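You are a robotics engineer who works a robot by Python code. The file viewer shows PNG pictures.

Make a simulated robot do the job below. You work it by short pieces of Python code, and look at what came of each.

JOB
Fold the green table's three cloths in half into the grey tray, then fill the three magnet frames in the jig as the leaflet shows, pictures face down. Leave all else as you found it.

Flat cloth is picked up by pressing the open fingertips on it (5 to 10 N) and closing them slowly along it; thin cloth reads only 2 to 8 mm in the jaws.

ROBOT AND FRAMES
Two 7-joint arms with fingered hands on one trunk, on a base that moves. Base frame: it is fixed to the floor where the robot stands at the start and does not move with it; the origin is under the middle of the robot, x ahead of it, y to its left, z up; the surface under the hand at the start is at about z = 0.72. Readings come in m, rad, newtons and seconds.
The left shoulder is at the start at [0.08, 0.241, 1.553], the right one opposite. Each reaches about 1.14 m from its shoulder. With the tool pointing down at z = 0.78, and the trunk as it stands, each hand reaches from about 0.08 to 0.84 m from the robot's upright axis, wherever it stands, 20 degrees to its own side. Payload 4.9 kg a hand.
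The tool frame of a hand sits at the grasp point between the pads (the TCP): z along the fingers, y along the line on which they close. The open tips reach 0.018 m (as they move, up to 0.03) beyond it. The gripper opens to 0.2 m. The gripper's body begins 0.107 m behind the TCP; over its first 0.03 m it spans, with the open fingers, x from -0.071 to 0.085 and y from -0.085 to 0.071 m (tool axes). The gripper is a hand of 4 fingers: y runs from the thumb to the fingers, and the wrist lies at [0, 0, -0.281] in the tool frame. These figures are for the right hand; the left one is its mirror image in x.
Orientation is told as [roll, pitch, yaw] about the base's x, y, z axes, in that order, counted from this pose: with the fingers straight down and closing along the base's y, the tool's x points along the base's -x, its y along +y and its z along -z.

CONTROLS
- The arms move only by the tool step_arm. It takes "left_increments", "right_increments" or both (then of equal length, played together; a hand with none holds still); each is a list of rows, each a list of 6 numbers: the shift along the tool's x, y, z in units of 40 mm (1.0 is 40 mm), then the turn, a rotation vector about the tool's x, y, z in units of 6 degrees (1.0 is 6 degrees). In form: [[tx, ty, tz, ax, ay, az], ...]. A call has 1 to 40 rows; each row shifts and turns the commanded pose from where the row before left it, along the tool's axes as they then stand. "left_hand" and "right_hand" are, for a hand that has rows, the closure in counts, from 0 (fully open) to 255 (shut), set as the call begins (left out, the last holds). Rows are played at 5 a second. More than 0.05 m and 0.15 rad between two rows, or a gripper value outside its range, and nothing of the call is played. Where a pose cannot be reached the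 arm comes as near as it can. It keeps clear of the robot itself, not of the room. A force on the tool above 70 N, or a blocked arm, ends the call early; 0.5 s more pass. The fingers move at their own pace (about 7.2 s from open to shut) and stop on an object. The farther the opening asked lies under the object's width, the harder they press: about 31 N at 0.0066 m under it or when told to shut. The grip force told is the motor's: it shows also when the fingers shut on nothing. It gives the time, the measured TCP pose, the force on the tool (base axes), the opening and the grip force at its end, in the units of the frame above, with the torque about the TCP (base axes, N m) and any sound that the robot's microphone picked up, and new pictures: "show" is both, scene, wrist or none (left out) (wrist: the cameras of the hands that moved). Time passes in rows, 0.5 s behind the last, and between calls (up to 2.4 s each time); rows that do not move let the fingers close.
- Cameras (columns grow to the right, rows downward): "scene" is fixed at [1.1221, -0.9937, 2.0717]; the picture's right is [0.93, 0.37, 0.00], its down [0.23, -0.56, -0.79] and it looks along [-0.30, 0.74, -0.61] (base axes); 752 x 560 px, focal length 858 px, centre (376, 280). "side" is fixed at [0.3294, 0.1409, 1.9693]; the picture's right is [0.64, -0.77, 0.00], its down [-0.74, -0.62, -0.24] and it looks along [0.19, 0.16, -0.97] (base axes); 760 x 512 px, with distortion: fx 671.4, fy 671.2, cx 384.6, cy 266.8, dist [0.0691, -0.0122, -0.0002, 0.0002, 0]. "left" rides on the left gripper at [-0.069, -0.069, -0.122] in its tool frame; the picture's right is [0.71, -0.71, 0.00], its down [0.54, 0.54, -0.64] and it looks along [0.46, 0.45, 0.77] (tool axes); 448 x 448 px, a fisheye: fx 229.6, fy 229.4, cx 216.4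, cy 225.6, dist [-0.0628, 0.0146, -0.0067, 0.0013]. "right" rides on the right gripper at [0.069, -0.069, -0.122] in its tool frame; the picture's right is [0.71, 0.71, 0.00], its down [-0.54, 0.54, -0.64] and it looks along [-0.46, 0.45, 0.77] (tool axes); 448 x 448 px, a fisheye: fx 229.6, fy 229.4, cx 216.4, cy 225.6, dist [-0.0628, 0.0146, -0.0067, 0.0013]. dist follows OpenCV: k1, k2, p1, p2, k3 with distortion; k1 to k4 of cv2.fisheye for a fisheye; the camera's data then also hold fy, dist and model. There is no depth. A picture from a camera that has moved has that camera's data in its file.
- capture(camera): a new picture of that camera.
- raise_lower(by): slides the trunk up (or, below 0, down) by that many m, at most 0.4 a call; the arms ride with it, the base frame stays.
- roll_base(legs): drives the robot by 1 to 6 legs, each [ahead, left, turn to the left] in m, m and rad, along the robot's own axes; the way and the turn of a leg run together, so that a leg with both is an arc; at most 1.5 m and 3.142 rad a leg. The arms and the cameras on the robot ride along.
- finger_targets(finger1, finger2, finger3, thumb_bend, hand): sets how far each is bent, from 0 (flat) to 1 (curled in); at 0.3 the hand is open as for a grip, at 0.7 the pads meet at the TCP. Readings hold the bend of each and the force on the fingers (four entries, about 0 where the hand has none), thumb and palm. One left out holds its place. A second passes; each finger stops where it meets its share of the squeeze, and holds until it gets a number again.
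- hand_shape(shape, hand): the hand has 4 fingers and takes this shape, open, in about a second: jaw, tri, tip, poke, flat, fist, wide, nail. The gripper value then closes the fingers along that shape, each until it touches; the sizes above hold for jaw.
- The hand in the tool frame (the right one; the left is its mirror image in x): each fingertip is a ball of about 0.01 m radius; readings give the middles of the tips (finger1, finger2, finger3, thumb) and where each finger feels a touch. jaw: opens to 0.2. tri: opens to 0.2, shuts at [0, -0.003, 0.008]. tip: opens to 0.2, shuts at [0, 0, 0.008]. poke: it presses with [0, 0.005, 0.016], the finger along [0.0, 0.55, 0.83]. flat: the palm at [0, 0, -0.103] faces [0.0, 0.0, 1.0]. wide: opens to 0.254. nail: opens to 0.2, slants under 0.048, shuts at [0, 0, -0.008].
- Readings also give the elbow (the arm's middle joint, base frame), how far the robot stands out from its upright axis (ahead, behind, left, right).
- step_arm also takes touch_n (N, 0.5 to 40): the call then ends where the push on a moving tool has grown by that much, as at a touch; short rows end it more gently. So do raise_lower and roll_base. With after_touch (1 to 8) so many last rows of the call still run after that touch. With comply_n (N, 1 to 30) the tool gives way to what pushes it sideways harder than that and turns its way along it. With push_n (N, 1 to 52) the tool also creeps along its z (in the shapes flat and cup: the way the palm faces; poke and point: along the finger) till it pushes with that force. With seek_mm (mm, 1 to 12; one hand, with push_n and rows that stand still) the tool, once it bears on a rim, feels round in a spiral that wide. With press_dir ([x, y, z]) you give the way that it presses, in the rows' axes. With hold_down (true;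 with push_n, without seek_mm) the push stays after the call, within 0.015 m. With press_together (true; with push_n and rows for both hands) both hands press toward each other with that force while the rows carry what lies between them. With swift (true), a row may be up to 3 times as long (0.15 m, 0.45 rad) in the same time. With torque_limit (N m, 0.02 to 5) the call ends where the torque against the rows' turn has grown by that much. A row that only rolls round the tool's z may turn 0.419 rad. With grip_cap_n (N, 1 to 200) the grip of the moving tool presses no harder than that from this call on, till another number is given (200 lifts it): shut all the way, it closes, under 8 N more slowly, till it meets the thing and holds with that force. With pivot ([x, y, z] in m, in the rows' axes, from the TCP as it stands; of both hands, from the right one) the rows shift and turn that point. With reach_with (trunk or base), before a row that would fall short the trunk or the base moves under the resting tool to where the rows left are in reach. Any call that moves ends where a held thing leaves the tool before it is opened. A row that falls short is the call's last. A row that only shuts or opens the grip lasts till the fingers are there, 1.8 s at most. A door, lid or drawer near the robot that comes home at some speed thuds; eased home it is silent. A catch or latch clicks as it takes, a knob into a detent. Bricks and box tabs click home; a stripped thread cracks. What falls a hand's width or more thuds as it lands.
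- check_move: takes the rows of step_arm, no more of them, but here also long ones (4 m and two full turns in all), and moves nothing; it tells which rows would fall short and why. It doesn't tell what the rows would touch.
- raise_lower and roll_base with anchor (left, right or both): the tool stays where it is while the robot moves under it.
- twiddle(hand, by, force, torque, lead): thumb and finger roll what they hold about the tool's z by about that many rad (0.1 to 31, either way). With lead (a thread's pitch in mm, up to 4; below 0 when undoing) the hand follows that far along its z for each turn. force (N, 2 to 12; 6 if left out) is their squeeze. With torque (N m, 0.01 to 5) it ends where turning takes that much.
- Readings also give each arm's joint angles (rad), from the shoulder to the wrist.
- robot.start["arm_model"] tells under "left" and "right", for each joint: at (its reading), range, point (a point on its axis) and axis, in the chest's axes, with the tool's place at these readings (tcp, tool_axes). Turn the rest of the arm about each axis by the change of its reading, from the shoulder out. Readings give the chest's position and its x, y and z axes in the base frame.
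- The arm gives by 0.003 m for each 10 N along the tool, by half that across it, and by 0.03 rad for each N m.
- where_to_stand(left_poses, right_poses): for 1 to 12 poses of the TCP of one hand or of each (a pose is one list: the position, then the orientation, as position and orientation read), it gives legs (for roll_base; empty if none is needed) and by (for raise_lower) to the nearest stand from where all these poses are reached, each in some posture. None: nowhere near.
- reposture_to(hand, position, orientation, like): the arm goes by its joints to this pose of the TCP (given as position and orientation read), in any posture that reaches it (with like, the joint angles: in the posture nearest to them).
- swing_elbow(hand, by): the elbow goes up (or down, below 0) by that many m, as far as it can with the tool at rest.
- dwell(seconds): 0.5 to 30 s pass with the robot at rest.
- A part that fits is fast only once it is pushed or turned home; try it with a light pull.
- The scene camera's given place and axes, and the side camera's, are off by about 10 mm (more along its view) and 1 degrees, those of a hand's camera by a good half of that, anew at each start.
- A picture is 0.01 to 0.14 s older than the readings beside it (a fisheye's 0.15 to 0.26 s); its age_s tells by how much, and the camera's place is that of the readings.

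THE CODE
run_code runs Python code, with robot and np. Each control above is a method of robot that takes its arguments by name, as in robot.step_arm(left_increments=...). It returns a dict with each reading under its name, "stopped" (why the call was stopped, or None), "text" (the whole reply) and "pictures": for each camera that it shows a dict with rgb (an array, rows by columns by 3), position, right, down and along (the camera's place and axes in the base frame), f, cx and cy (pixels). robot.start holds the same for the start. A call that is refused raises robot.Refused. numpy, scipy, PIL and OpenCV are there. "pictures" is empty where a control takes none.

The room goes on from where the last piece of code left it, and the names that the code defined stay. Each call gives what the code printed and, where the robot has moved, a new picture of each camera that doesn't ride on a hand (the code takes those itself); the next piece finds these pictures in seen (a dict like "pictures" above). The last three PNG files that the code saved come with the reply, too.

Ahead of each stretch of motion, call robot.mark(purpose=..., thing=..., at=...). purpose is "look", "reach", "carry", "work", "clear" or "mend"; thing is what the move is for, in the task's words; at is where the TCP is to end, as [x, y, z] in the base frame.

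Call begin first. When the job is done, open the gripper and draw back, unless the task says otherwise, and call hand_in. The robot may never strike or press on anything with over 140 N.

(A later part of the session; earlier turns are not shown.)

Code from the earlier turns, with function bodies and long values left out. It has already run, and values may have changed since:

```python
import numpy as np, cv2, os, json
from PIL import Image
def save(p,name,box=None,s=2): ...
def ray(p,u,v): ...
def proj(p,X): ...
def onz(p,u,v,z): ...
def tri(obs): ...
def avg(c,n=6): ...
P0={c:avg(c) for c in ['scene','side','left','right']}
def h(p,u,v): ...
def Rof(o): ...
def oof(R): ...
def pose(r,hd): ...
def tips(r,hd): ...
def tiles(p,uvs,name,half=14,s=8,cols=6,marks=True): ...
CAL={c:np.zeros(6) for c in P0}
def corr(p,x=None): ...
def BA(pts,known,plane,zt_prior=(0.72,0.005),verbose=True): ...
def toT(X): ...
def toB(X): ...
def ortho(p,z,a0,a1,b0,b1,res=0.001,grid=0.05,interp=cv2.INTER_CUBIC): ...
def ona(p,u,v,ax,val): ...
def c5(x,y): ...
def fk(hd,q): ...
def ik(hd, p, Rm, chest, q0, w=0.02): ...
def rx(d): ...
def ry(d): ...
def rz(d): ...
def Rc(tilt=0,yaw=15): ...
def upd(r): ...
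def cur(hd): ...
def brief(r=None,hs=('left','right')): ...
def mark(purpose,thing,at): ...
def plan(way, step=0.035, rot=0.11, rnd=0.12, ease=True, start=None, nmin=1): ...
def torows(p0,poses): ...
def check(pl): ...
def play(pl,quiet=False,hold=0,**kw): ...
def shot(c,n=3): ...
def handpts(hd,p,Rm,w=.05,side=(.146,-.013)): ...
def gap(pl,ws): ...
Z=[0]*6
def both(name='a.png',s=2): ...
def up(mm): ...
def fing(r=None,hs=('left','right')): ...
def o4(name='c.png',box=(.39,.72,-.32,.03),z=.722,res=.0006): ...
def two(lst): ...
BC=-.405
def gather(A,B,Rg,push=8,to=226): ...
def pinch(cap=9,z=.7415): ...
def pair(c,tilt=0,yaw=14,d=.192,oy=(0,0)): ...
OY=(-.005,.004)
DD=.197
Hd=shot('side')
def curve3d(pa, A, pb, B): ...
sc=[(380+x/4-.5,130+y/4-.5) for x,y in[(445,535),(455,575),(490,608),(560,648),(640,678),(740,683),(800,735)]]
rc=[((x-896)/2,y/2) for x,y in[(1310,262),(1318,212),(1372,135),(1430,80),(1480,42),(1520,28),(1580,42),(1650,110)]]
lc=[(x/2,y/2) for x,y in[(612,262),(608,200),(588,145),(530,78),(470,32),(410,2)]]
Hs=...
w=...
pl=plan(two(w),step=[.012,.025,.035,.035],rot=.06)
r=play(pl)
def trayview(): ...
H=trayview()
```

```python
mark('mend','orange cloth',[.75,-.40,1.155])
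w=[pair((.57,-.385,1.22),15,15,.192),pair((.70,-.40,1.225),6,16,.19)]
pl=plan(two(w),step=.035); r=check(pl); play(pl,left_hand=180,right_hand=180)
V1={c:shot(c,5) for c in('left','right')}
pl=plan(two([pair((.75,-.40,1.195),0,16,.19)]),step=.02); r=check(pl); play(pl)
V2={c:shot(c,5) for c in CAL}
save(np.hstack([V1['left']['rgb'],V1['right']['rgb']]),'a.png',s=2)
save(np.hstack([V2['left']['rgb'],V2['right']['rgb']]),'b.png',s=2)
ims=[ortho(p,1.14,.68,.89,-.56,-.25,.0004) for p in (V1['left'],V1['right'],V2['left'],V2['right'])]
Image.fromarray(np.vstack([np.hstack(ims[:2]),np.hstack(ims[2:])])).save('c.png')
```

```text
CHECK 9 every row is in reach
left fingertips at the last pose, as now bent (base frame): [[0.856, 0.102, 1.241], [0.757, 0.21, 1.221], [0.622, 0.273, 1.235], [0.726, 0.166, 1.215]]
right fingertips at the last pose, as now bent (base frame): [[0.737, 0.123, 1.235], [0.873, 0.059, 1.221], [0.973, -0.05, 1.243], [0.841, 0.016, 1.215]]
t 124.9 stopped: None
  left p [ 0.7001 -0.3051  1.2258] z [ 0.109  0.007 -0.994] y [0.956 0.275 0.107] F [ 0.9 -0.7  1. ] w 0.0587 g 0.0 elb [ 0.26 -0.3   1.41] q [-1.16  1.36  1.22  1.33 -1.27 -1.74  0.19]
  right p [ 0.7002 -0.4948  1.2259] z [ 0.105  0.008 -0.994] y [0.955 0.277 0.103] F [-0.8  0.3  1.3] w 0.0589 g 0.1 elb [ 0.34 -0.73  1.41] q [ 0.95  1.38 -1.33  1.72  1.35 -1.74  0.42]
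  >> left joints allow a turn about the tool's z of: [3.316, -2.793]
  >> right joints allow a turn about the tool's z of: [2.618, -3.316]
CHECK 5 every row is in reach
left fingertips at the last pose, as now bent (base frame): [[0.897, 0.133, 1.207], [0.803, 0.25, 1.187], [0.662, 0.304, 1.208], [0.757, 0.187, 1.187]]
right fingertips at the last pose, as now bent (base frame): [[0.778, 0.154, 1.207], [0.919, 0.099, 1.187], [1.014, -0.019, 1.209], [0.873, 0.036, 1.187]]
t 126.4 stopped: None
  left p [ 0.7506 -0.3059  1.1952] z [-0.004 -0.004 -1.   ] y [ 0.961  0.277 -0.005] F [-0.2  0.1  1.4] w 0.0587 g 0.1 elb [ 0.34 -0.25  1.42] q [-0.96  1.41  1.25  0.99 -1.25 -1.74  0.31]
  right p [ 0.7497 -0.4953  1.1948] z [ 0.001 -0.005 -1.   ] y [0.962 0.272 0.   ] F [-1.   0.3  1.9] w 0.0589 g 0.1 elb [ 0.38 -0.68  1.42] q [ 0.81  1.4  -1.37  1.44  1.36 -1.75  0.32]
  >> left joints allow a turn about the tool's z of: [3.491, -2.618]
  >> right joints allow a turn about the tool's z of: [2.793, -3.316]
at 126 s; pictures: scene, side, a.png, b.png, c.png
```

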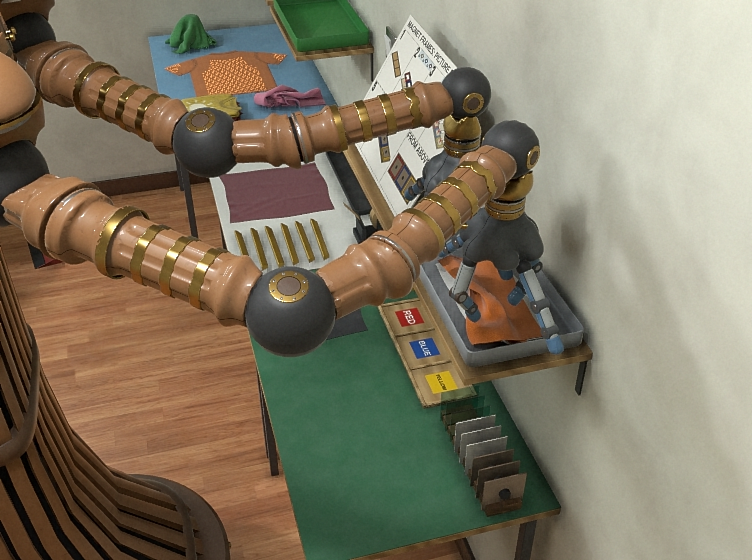

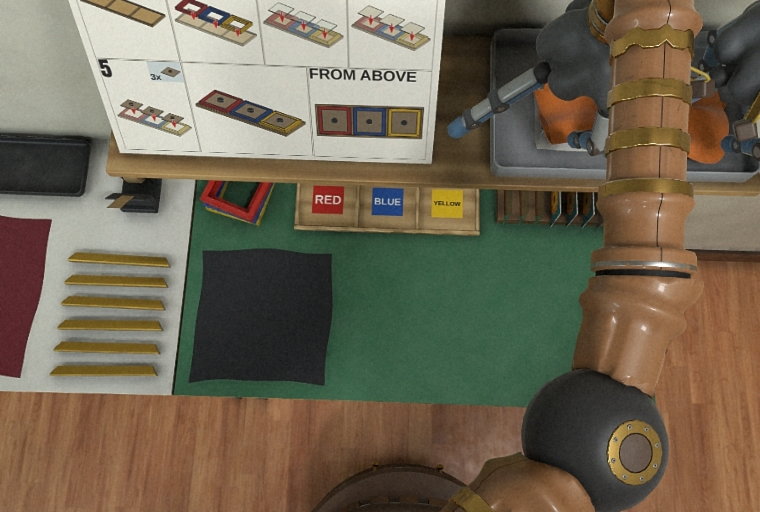

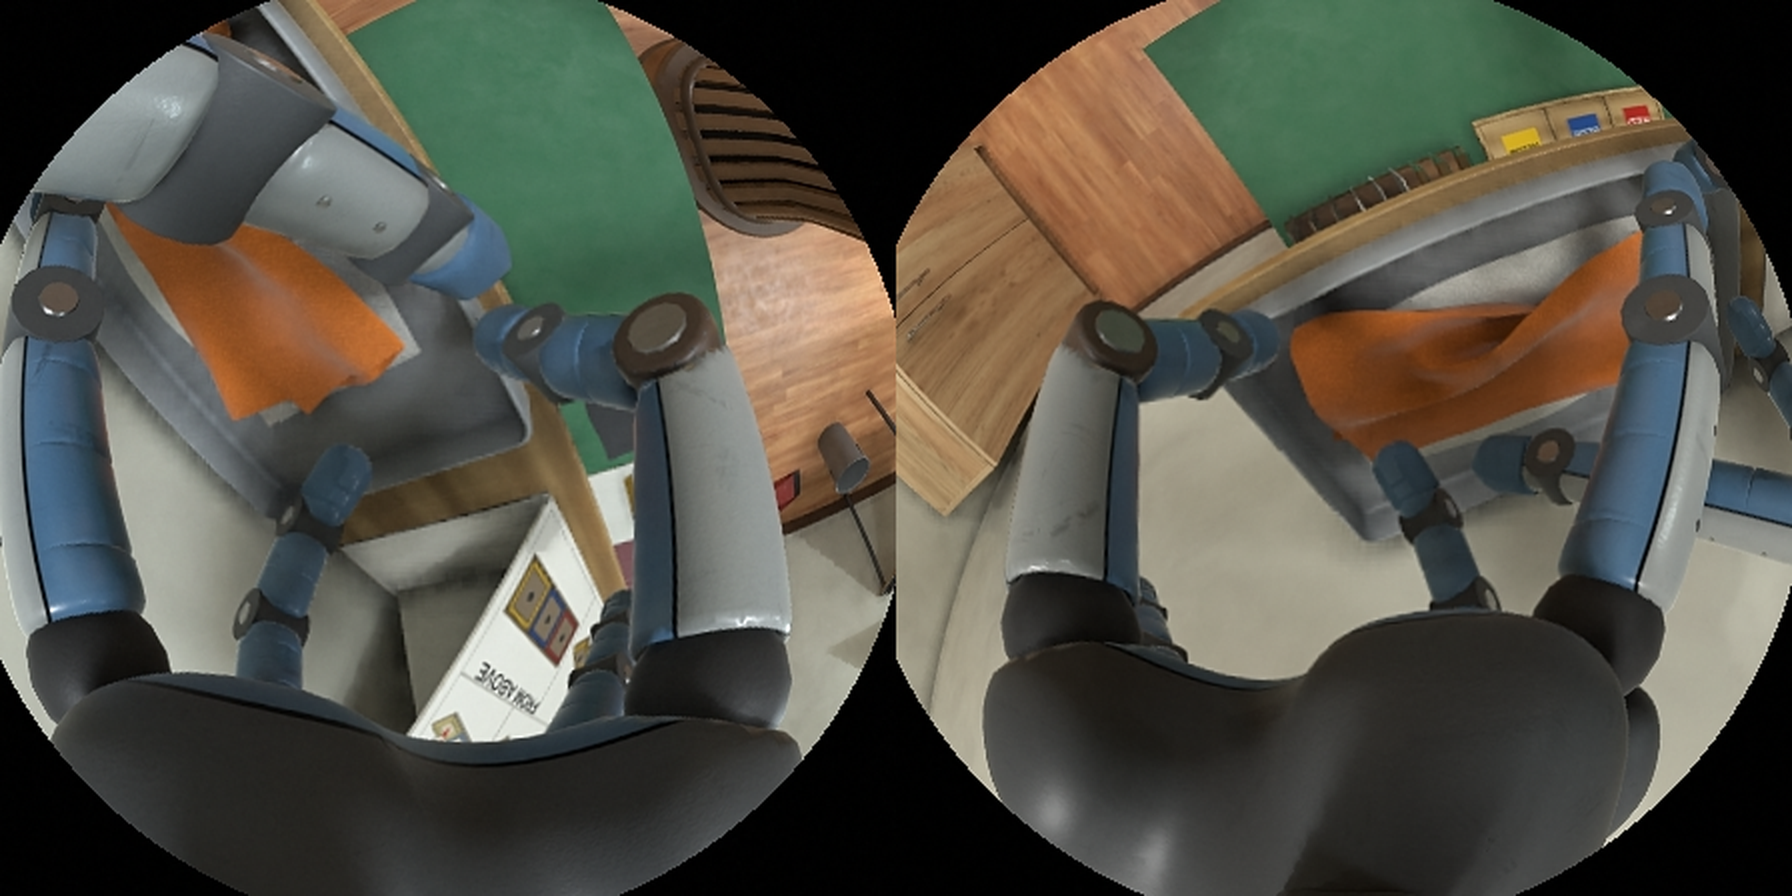

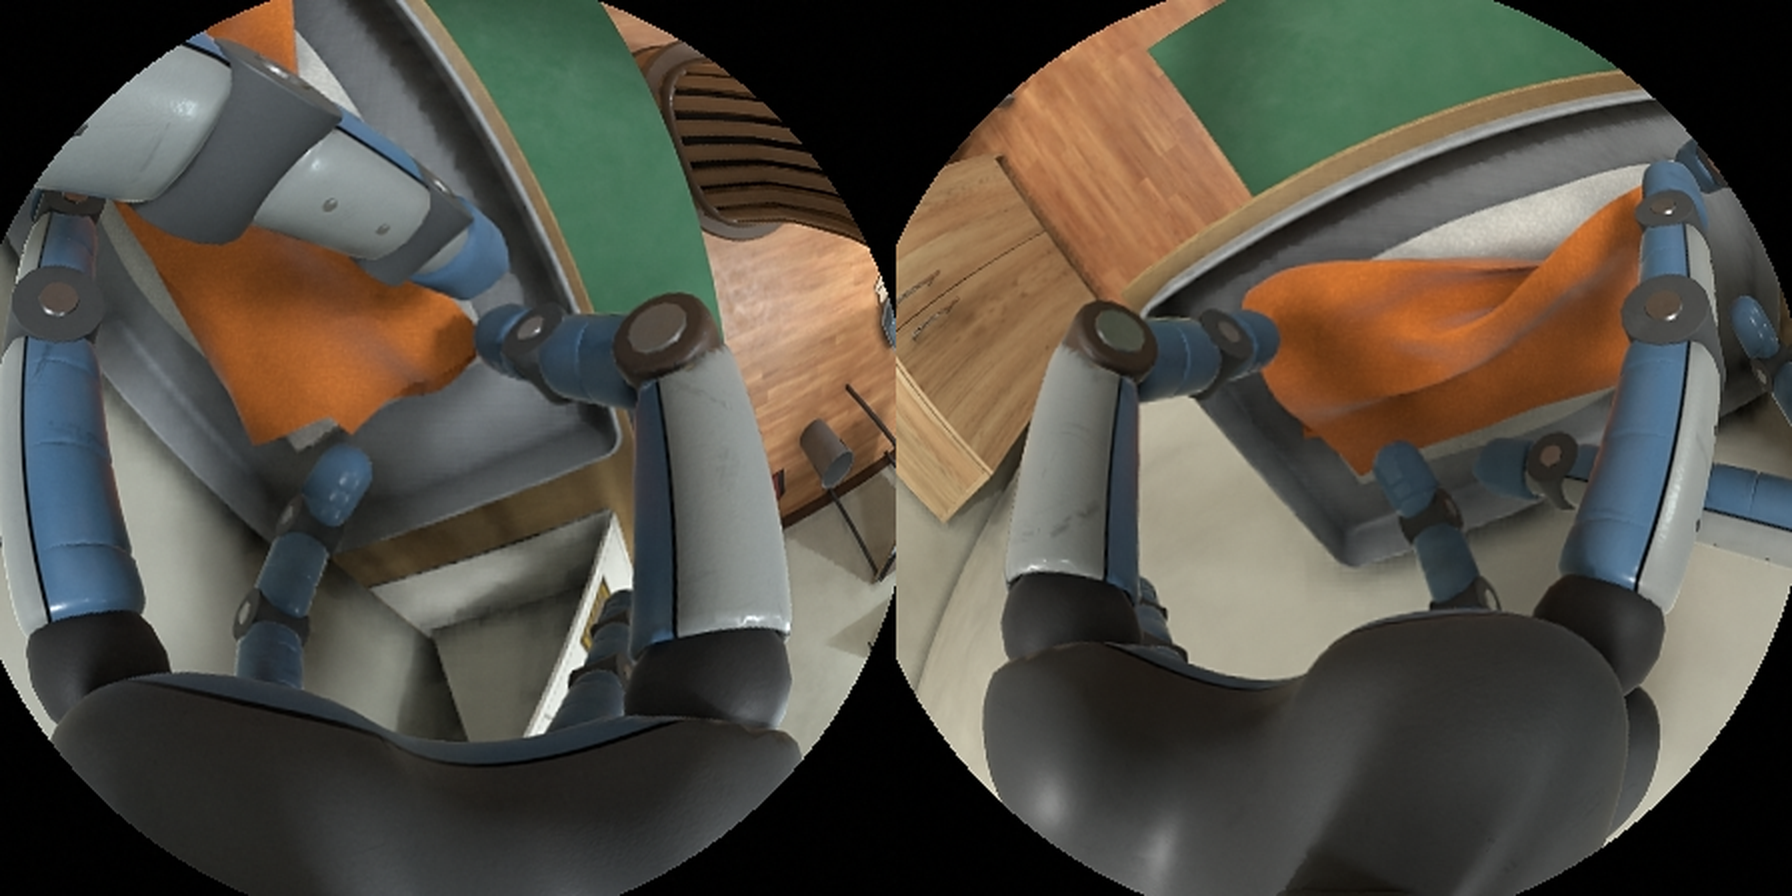

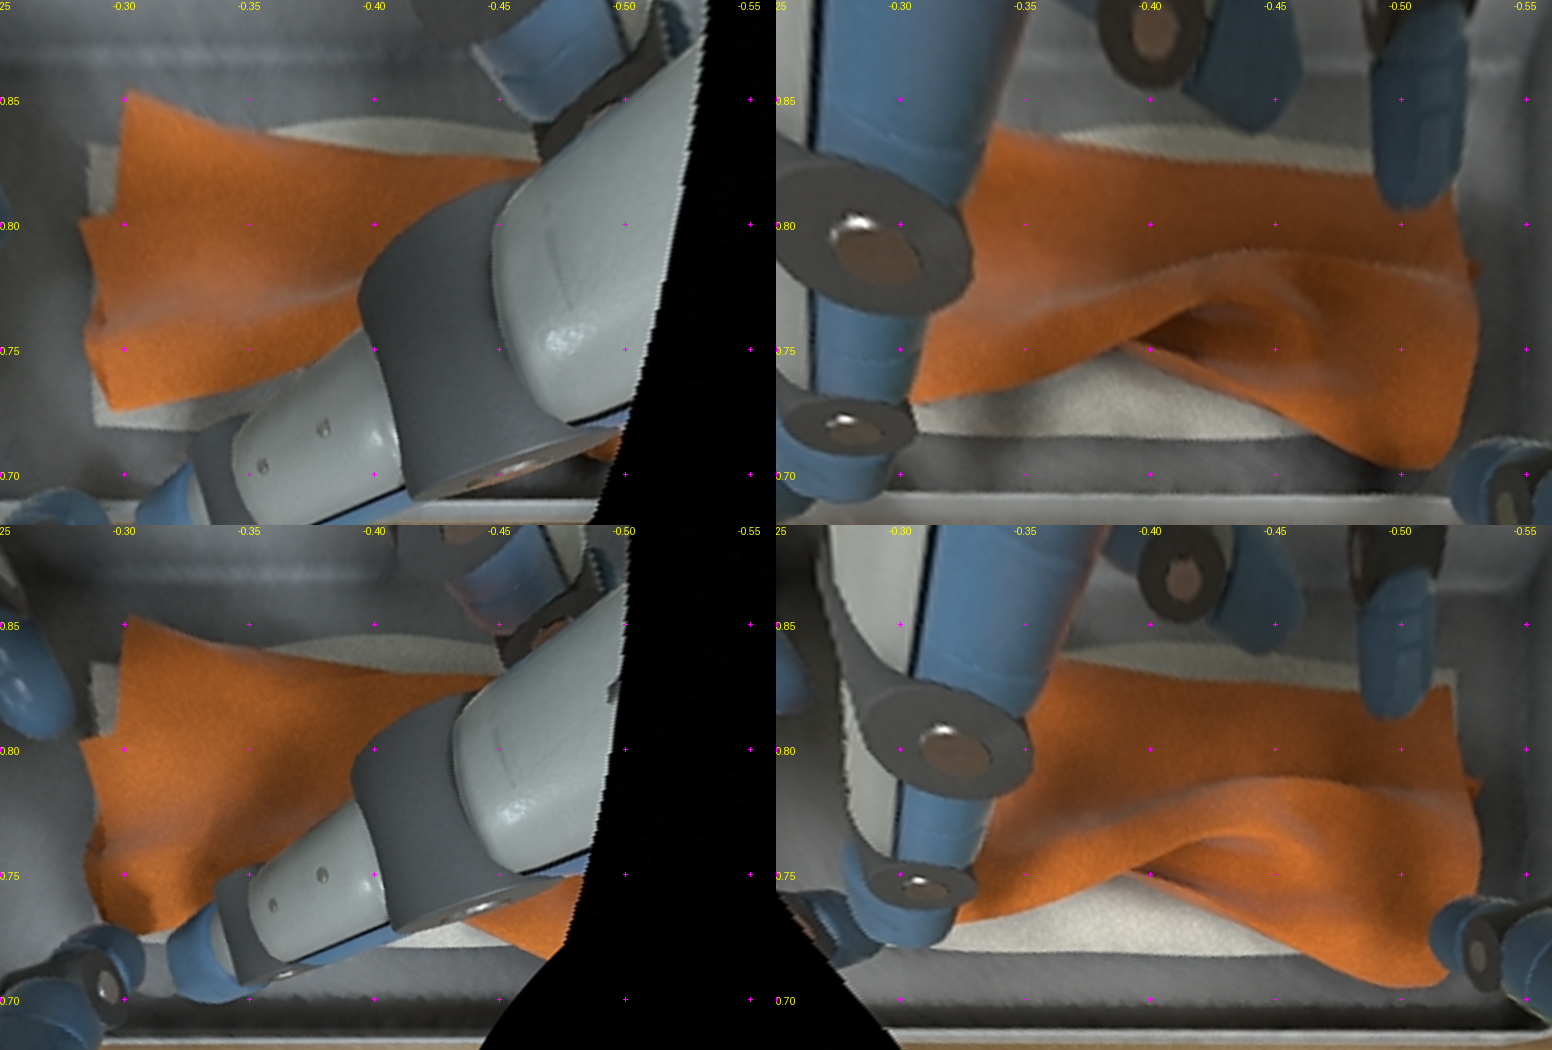

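```python
def sweep(pa,pb,box,zs,res=.001,win=11):
    sc=[]
    for z in zs:
        f=[]
        for p in (pa,pb):
            g=ortho(p,z,*box,res,grid=0).astype(np.float32).mean(2)
            g=cv2.GaussianBlur(g,(0,0),.7)-cv2.GaussianBlur(g,(0,0),4); f.append(g)
        bl=lambda x:cv2.GaussianBlur(x,(0,0),win/2.)
        sc.append(bl(f[0]*f[1])/np.sqrt(bl(f[0]**2)*bl(f[1]**2)+1e-6))
    sc=np.array(sc); return np.array(zs)[sc.argmax(0)],sc.max(0)
box=(.68,.89,-.56,-.25); zs=np.arange(1.118,1.175,.0015)
for nm,(pa,pb),bs in (('L',(V1['left'],V2['left']),(-.30,-.315,-.33,-.35)),('R',(V1['right'],V2['right']),(-.42,-.45,-.475,-.49,-.505))):
    zz,ss=sweep(pa,pb,box,zs,win=9)
    aa=np.arange(.71,.85,.01); print(nm,'a  ',aa.round(2))
    for b in bs:
        j=int(round((box[3]-b)/.001)); ii=[int(round((box[1]-a)/.001)) for a in aa]
        print(b,' '.join(f"{(zz[i,j]-1.1)*1000:4.0f}({ss[i,j]:.1f})" for i in ii))
brief()
```

```text
L a   [0.71 0.72 0.73 0.74 0.75 0.76 0.77 0.78 0.79 0.8  0.81 0.82 0.83 0.84 0.85]
-0.3   18(0.3)   26(0.4)   47(0.3)   44(0.5)   56(0.3)   42(0.7)   38(0.5)   48(0.5)   47(0.3)   33(0.4)   30(0.5)   45(0.5)   36(0.5)   74(0.6)   41(0.5)
-0.315   32(0.3)   47(0.2)   45(0.5)   45(0.3)   65(0.4)   18(0.1)   36(0.3)   32(0.5)   30(0.4)   29(0.5)   30(0.6)   30(0.7)   41(0.6)   39(0.6)   36(0.8)
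-0.33   74(0.2)   74(-0.0)   74(0.2)   18(0.2)   74(0.5)   59(0.3)   44(0.4)   35(0.6)   29(0.6)   27(0.7)   30(0.6)   30(0.7)   32(0.6)   36(0.7)   36(0.7)
-0.35   18(0.1)   47(0.2)   68(0.4)   23(0.2)   44(0.3)   18(0.3)   18(0.1)   54(0.1)   32(0.2)   29(0.5)   27(0.6)   27(0.4)   35(0.4)   29(0.5)   27(0.6)
R a   [0.71 0.72 0.73 0.74 0.75 0.76 0.77 0.78 0.79 0.8  0.81 0.82 0.83 0.84 0.85]
-0.42   30(0.6)   27(1.0)   27(1.0)   50(0.8)   48(0.7)   56(0.7)   54(0.6)   50(0.7)   47(0.7)   47(0.4)   41(0.4)   35(0.7)   29(0.9)   27(0.9)   26(0.9)
-0.45   32(0.6)   27(0.9)   27(0.7)   74(0.7)   72(0.5)   36(0.4)   51(0.5)   47(0.8)   45(0.9)   42(0.7)   44(0.3)   35(0.7)   29(0.9)   26(0.9)   23(0.8)
-0.475   39(0.9)   39(0.9)   35(0.5)   18(0.1)   69(0.1)   39(0.3)   39(0.5)   45(0.8)   44(0.9)   38(0.6)   39(0.3)   32(0.7)   26(0.9)   24(0.9)   23(0.9)
-0.49   36(0.6)   35(0.6)   62(0.5)   44(0.7)   41(0.5)   35(0.2)   42(0.4)   39(0.6)   39(0.7)   33(0.6)   24(0.3)   32(-0.2)   74(0.1)   71(0.5)   62(0.5)
-0.505   32(0.5)   38(0.5)   74(0.2)   74(0.5)   65(0.5)   51(0.5)   44(0.7)   39(0.9)   38(0.8)   32(0.6)   33(0.4)   35(0.3)   68(0.2)   62(0.4)   56(0.3)
t 126.4 stopped: None
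  left p [ 0.7506 -0.3059  1.1952] z [-0.004 -0.004 -1.   ] y [ 0.961  0.277 -0.005] F [-0.2  0.1  1.4] w 0.0587 g 0.1 elb [ 0.34 -0.25  1.42] q [-0.96  1.41  1.25  0.99 -1.25 -1.74  0.31]
  right p [ 0.7497 -0.4953  1.1948] z [ 0.001 -0.005 -1.   ] y [0.962 0.272 0.   ] F [-1.   0.3  1.9] w 0.0589 g 0.1 elb [ 0.38 -0.68  1.42] q [ 0.81  1.4  -1.37  1.44  1.36 -1.75  0.32]
  >> left joints allow a turn about the tool's z of: [3.491, -2.618]
  >> right joints allow a turn about the tool's z of: [2.793, -3.316]
at 126 s; pictures: none, as the robot has not moved
```

```python
print('cabinet',toT(onz(corr(V2['right']),(1110-896)/2,145,0)),toT(onz(corr(V2['right']),(1000-896)/2,80,0)))
mark('mend','orange cloth',[.795,-.42,1.15])
Rp=Rc(0,6)
pl=plan({'left':[((.77,-.36,1.195),Rc(0,12)),((.795,-.42,1.19),Rp)],'right':[((.72,-.62,1.205),Rc(5,16)),((.66,-.74,1.21),Rc(10,16))]},step=.03)
print(gap(pl,[.06])); r=check(pl)
if 'every row is in reach' in r['text']:
    play(pl)
    r=upd(robot.finger_targets(finger1=0,finger3=0,finger2=.69,thumb_bend=.45,hand='left')); brief(hs=['left']); fing(hs=['left']); print(r['left_bend'])
    H=both(); save(shot('scene'),'c.png',(380,130,620,400),4)
```

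```text
cabinet [ 0.6971 -1.2859  0.    ] [ 0.0084 -1.3332  0.    ]
[0.017 0.029 0.043 0.055 0.068 0.081 0.097 0.113 0.13  0.145 0.152]
CHECK 11 left hand would fall short: row 8, 9, 10, 11 (row 8: the arm is stretched; short by 0.013 m and 0.017 rad; no clear posture reaches the last pose from here; it does with the base 0.071 m ahead and -0.071 to the left; it does with the tool turned by [0.367, -0.384, 0.0] rad about the base axes; with reach_with the robot looks for a place from which the rows are in reach)
left fingertips at the last pose, as now bent (base frame): [[0.985, 0.051, 1.201], [0.913, 0.182, 1.182], [0.784, 0.26, 1.203], [0.857, 0.128, 1.182]]
right fingertips at the last pose, as now bent (base frame): [[0.856, -0.096, 1.216], [0.999, -0.149, 1.209], [1.091, -0.268, 1.23], [0.954, -0.211, 1.196]]
at 126 s; pictures: scene, side
```

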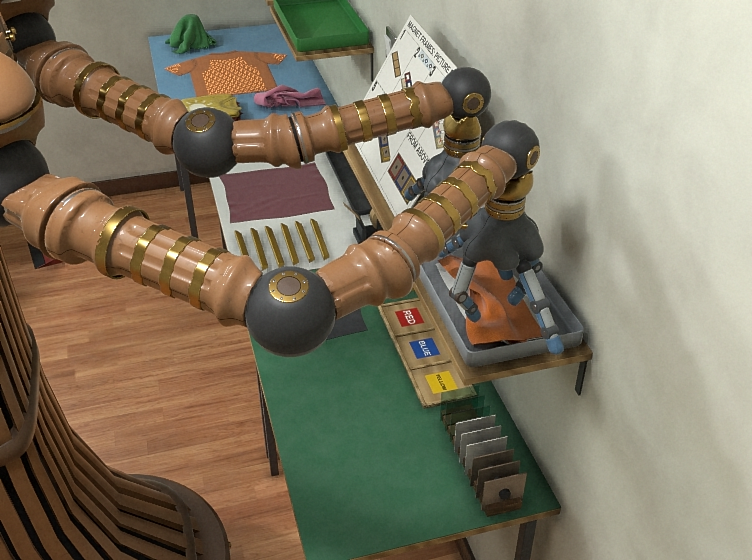

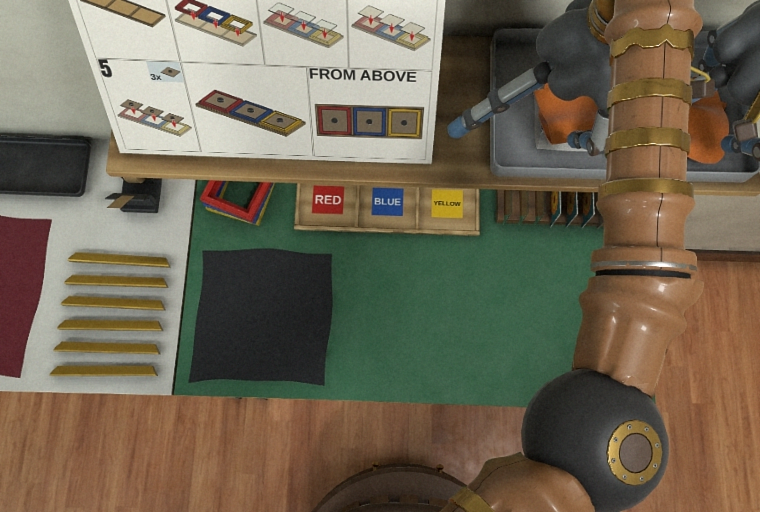

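```python
LT=ona(corr(P0['scene']),480.5,94.5,1,-.141); print('leaflet top',LT)
def leafgap(hd,poses,w=.06):
    p0=np.array([.70,1.126]); d=LT[[0,2]]-p0; Ln=np.linalg.norm(d); d/=Ln; out=[]
    for p,Rm in poses:
        A=handpts(hd,p,Rm,w); q=A[:,[0,2]]-p0; t=np.clip(q@d,0,Ln); e=np.linalg.norm(q-t[:,None]*d,axis=1)
        out.append((np.hypot(e,np.maximum(0,-.141-A[:,1]))-A[:,3]).min())
    return np.array(out).round(3)
Rp=Rc(0,6)
pl=plan({'left':[((.70,-.21,1.205),Rc(0,16)),((.60,-.13,1.19),Rc(8,16)),((.53,-.10,1.12),Rc(15,16))],'right':[((.70,-.50,1.20),Rc(0,18)),((.75,-.46,1.195),Rc(0,14)),((.795,-.42,1.19),Rp)]},step=.03,rnd=.08)
g=gap(pl,[.06]); lg=leafgap('left',pl['left'][1]); print(g,lg); r=check(pl)
if 'every row is in reach' in r['text'] and g.min()>.012 and lg.min()>.012:
    play(pl)
    r=upd(robot.finger_targets(finger1=0,finger3=0,finger2=.69,thumb_bend=.45,hand='right')); brief(hs=['right']); fing(hs=['right']); print(r['right_bend'])
    H=both(); save(shot('scene'),'c.png',(380,130,620,400),4)
```

```text
leaflet top [ 0.8485 -0.141   1.3834]
[0.022 0.038 0.046 0.052 0.039 0.01  0.009 0.037 0.072 0.108 0.148 0.182 0.199] [0.027 0.036 0.049 0.049 0.029 0.027 0.038 0.056 0.07  0.081 0.094 0.107 0.113]
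CHECK 13 every row is in reach
left fingertips at the last pose, as now bent (base frame): [[0.593, 0.158, 1.14], [0.504, 0.278, 1.121], [0.361, 0.331, 1.121], [0.46, 0.216, 1.102]]
right fingertips at the last pose, as now bent (base frame): [[0.784, 0.26, 1.203], [0.914, 0.182, 1.182], [0.987, 0.049, 1.203], [0.857, 0.128, 1.182]]
at 126 s; pictures: scene, side
```

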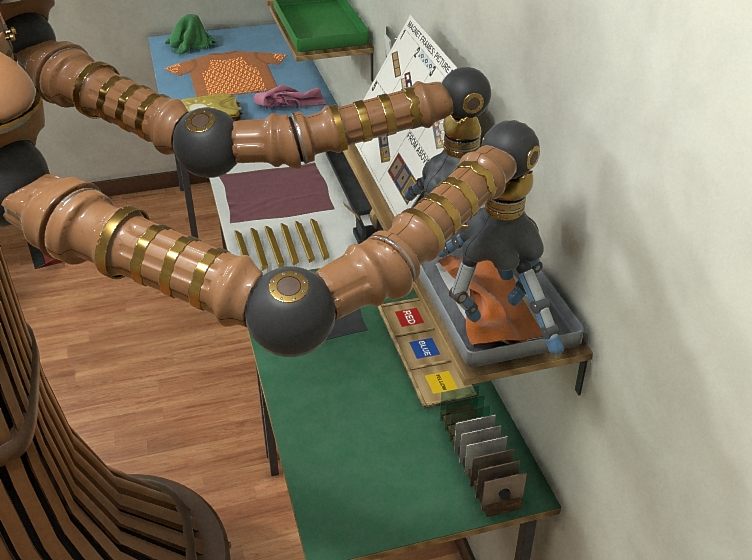

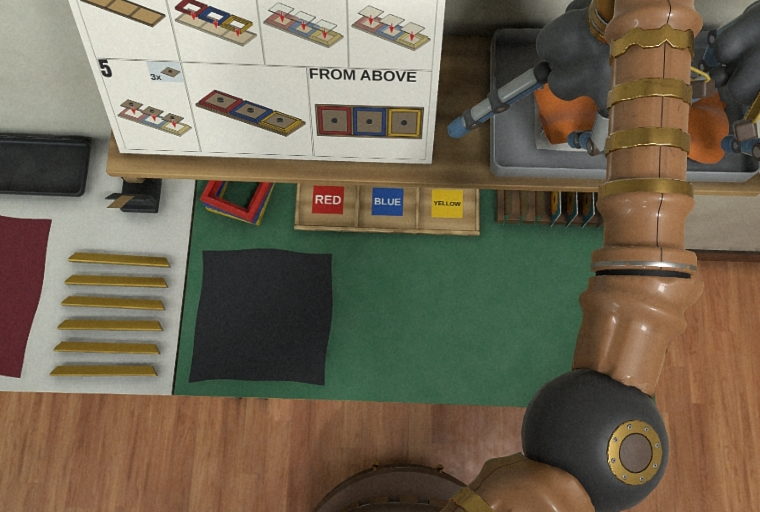

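```python
pl=plan({'left':[((.70,-.21,1.205),Rc(0,16)),((.60,-.13,1.19),Rc(8,16)),((.53,-.10,1.12),Rc(15,16))],'right':[((.715,-.51,1.197),Rc(0,17)),((.745,-.495,1.195),Rc(0,14)),((.795,-.42,1.19),Rp)]},step=.03,rnd=.08)
g=gap(pl,[.06]); lg=leafgap('left',pl['left'][1]); print(g,lg); r=check(pl)
if 'every row is in reach' in r['text'] and g.min()>.012 and lg.min()>.012:
    play(pl)
    r=upd(robot.finger_targets(finger1=0,finger3=0,finger2=.69,thumb_bend=.45,hand='right')); brief(hs=['right']); fing(hs=['right']); print(r['right_bend'])
    H=both(); save(shot('scene'),'c.png',(380,130,620,400),4)
```

```text
[0.024 0.033 0.038 0.041 0.03  0.021 0.033 0.06  0.086 0.114 0.149 0.183 0.199] [0.027 0.036 0.049 0.049 0.029 0.027 0.038 0.056 0.07  0.081 0.094 0.107 0.113]
CHECK 13 every row is in reach
left fingertips at the last pose, as now bent (base frame): [[0.593, 0.158, 1.14], [0.504, 0.278, 1.121], [0.361, 0.331, 1.121], [0.46, 0.216, 1.102]]
right fingertips at the last pose, as now bent (base frame): [[0.784, 0.26, 1.203], [0.913, 0.182, 1.182], [0.987, 0.049, 1.203], [0.857, 0.128, 1.182]]
t 129.3 stopped: None
  left p [ 0.5298 -0.0991  1.1187] z [ 0.267 -0.002 -0.964] y [0.927 0.273 0.256] F [2.6 0.4 1.4] w 0.0587 g 0.0 elb [ 0.11 -0.31  1.3 ] q [-1.53  1.16  1.58  2.24 -1.06 -1.6  -0.37]
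  right p [ 0.7951 -0.419   1.1895] z [ 0.    -0.003 -1.   ] y [0.994 0.111 0.   ] F [-0.2 -0.7  1.3] w 0.0589 g 0.1 elb [ 0.43 -0.62  1.42] q [ 0.62  1.41 -1.36  1.28  1.35 -1.72  0.5 ]
  >> left joints allow a turn about the tool's z of: [2.967, -0.524]
  >> right joints allow a turn about the tool's z of: [2.618, -3.491]
t 130.6 stopped: None
  right p [ 0.7949 -0.4194  1.1894] z [ 0.002 -0.002 -1.   ] y [0.994 0.111 0.002] F [ 0.3 -0.5  0.9] w 0.1516 g 0.1 elb [ 0.43 -0.62  1.42] q [ 0.62  1.41 -1.36  1.28  1.34 -1.72  0.5 ]
   right ff [0.0, 0.0, 0.1, 0.1, 0.0, 0.0] tips [[0.1521, -0.0002, -0.0186], [0.0003, 0.0307, 0.0092], [-0.1507, 0.0002, -0.0165], [0.0008, -0.0613, 0.0089]]
[0.0, 0.61, 0.0, 0.5]
at 131 s; pictures: scene, side, a.png, c.png
```

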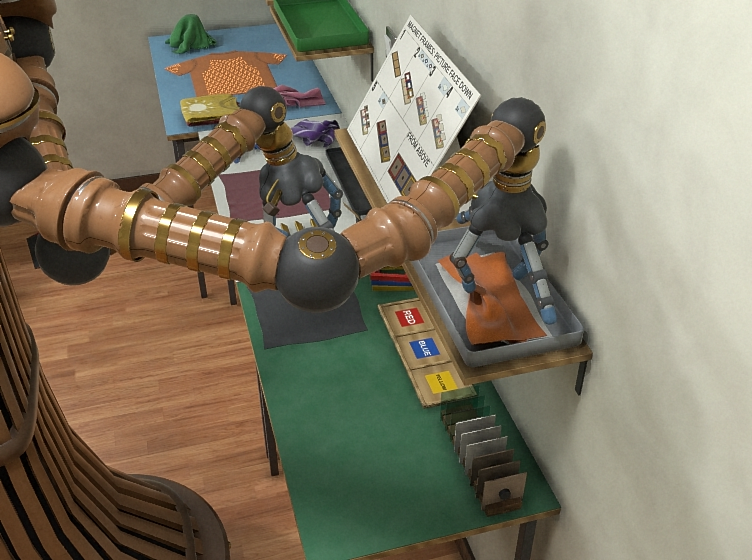

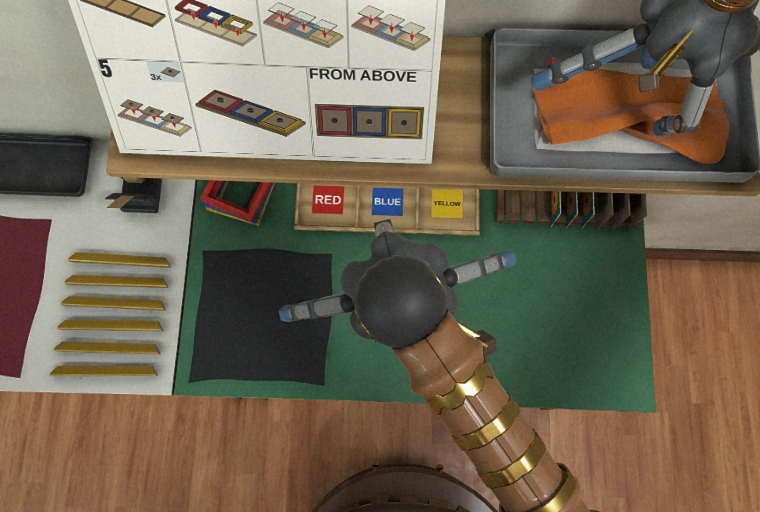

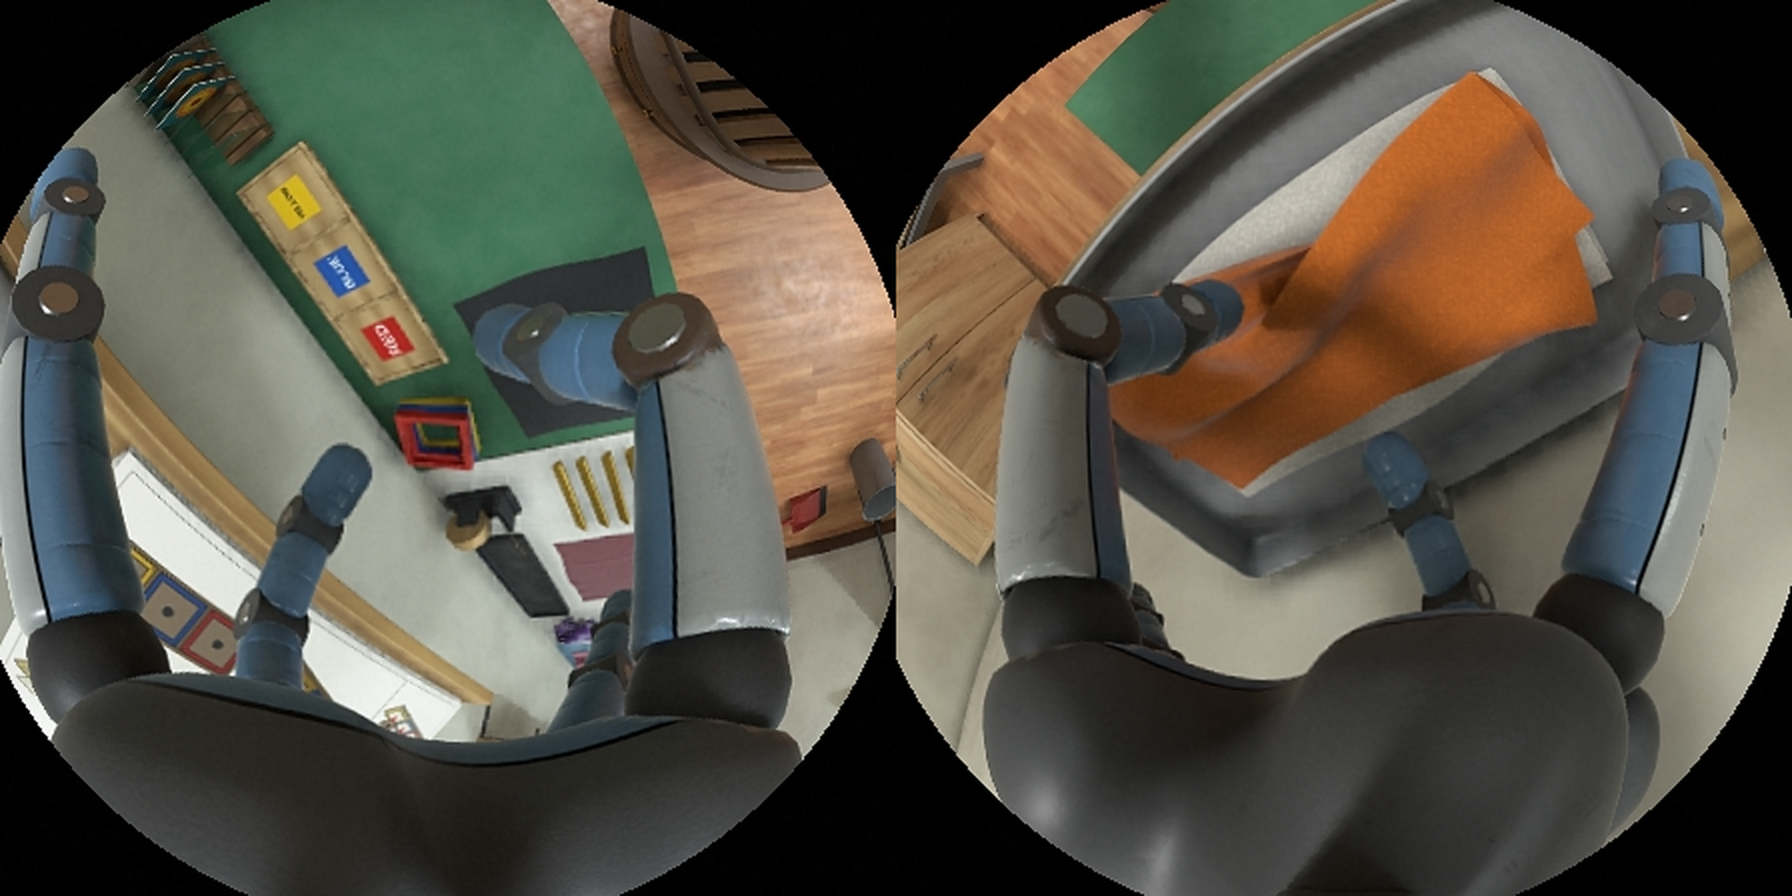

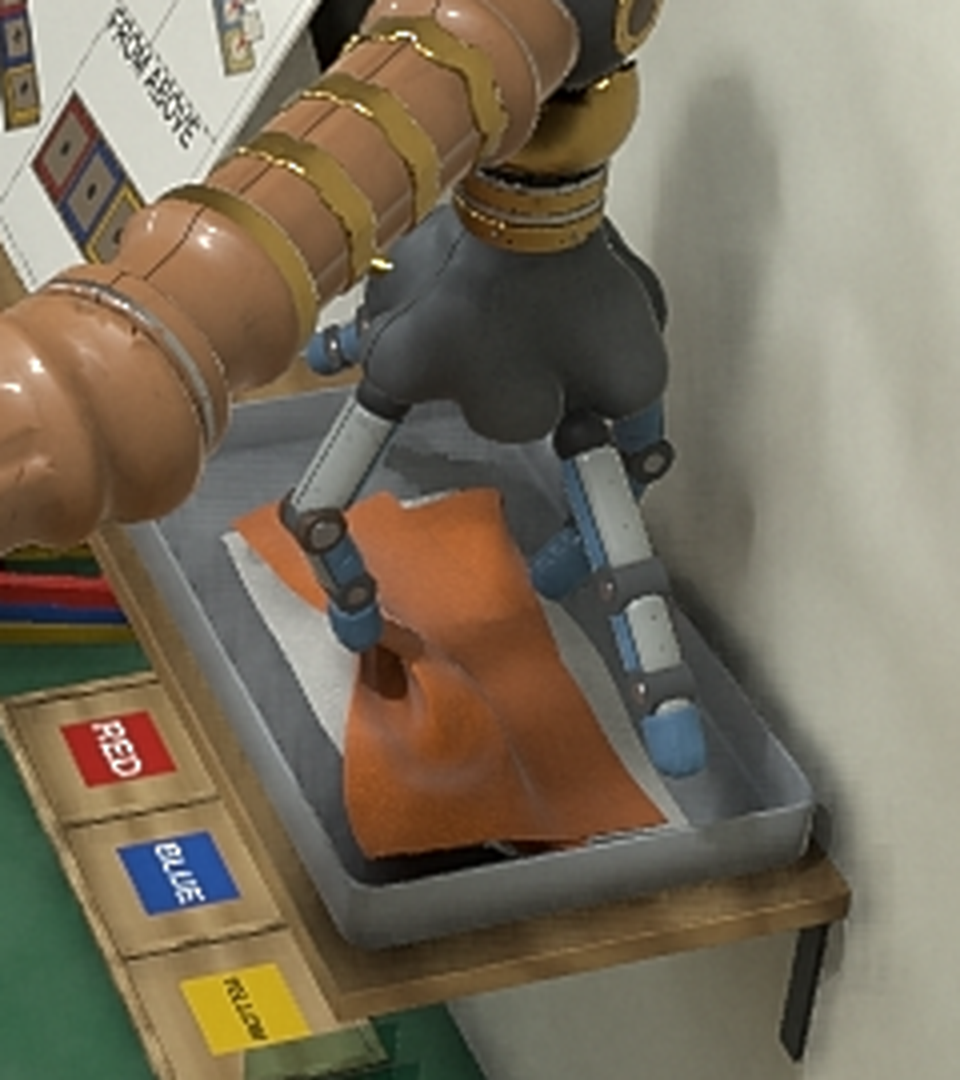

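```python
r=upd(robot.dwell(seconds=.5)); brief(hs=['right']); fing(hs=['right']); print(r['right_bend'],r['right_shape'])
```

```text
t 131.1 stopped: None
  right p [ 0.7949 -0.4194  1.1894] z [ 0.002 -0.002 -1.   ] y [0.994 0.111 0.002] F [ 0.3 -0.4  0.9] w 0.1579 g 0.1 elb [ 0.43 -0.62  1.42] q [ 0.62  1.41 -1.36  1.28  1.34 -1.72  0.5 ]
   right ff [0.1, 0.0, 0.0, 0.0, 0.0, 0.0] tips [[0.1548, -0.0004, -0.0223], [-0.0002, 0.0277, 0.0082], [-0.1507, 0.0002, -0.0165], [0.0001, -0.0705, 0.0085]]
[0.0, 0.63, 0.0, 0.45] fingers
at 131 s; pictures: scene, side
```

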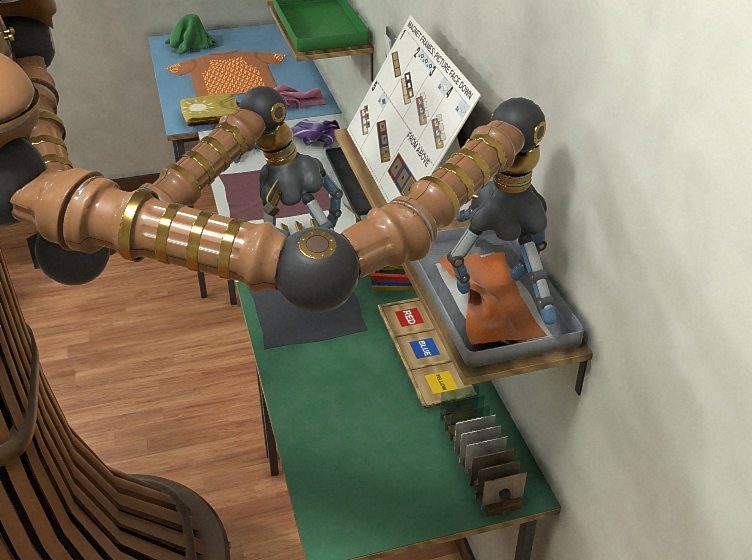

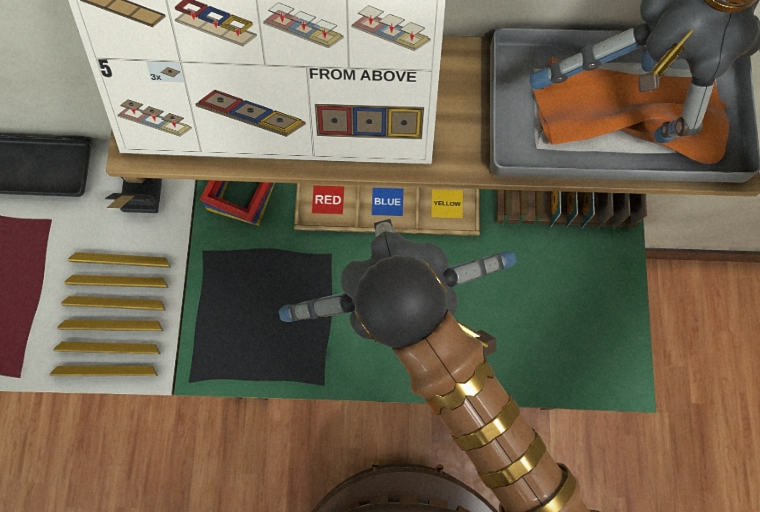

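```python
r=play(plan({'right':[((.792,-.42,1.151),Rp)]},step=.006)); fing(hs=['right'])
r=upd(robot.finger_targets(finger2=.72,thumb_bend=.76,hand='right')); brief(hs=['right']); fing(hs=['right'])
for i in range(4):
    t0=np.array(r['right_fingertips'])
    r=upd(robot.dwell(seconds=1.5)); print(r['time_s'],r['right_grip_force'],r['right_bend']); fing(hs=['right'])
    if np.abs(np.array(r['right_fingertips'])-t0)[[1,3]].max()<.002: break
H={'right':shot('right')}; save(H['right'],'a.png',s=2); save(shot('scene'),'c.png',(380,130,620,400),4)
```

```text
t 133.1 stopped: None
  right p [ 0.7922 -0.42    1.1512] z [ 0.002  0.    -1.   ] y [0.995 0.102 0.002] F [-0.4  1.2  2.3] w 0.1526 g 0.0 elb [ 0.42 -0.62  1.4 ] q [ 0.63  1.36 -1.38  1.28  1.3  -1.69  0.5 ]
  >> right joints allow a turn about the tool's z of: [2.618, -3.491]
   right ff [0.0, 0.0, 0.0, 0.0, 0.0, 0.0] tips [[0.1487, 0.0008, -0.0165], [-0.0002, 0.0118, 0.008], [-0.1507, 0.0002, -0.0165], [-0.0001, -0.0723, 0.0083]]
t 134.4 stopped: None
  right p [ 0.7922 -0.4201  1.1513] z [ 0.  0. -1.] y [0.995 0.102 0.   ] F [-0.5  1.1  2.3] w 0.1474 g 0.1 elb [ 0.42 -0.62  1.4 ] q [ 0.63  1.36 -1.38  1.28  1.3  -1.69  0.5 ]
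   right ff [0.0, 0.1, 0.1, 0.0, 0.0, 0.1] tips [[0.1487, 0.0008, -0.0165], [-0.0011, 0.0051, 0.0051], [-0.1507, 0.0002, -0.0165], [-0.0005, -0.0571, 0.0126]]
135.9 0.1 [0.0, 0.72, 0.0, 0.65]
   right ff [0.0, 0.0, 0.0, 0.1, 0.0, 0.0] tips [[0.1487, 0.0008, -0.0165], [-0.0011, 0.0051, 0.0051], [-0.1507, 0.0002, -0.0165], [0.0001, -0.0299, 0.0126]]
137.4 0.1 [0.0, 0.7, 0.0, 0.69]
   right ff [0.0, 0.0, 0.0, 0.1, 0.1, 0.0] tips [[0.1487, 0.0008, -0.0165], [-0.0001, 0.0083, 0.0069], [-0.1507, 0.0002, -0.0165], [-0.0009, -0.0108, 0.0069]]
139.0 0.1 [0.0, 0.69, 0.0, 0.69]
   right ff [0.0, 0.1, 0.0, 0.1, 0.0, 0.0] tips [[0.1487, 0.0008, -0.0165], [-0.0006, 0.0107, 0.0077], [-0.1507, 0.0002, -0.0165], [0.0001, -0.0087, 0.0063]]
140.5 0.1 [0.0, 0.68, 0.0, 0.69]
   right ff [0.0, 0.0, 0.1, 0.1, 0.0, 0.0] tips [[0.1487, 0.0008, -0.0165], [0.0006, 0.0129, 0.009], [-0.1507, 0.0002, -0.0165], [0.0002, -0.0076, 0.0066]]
at 141 s; pictures: scene, side, a.png, c.png
```

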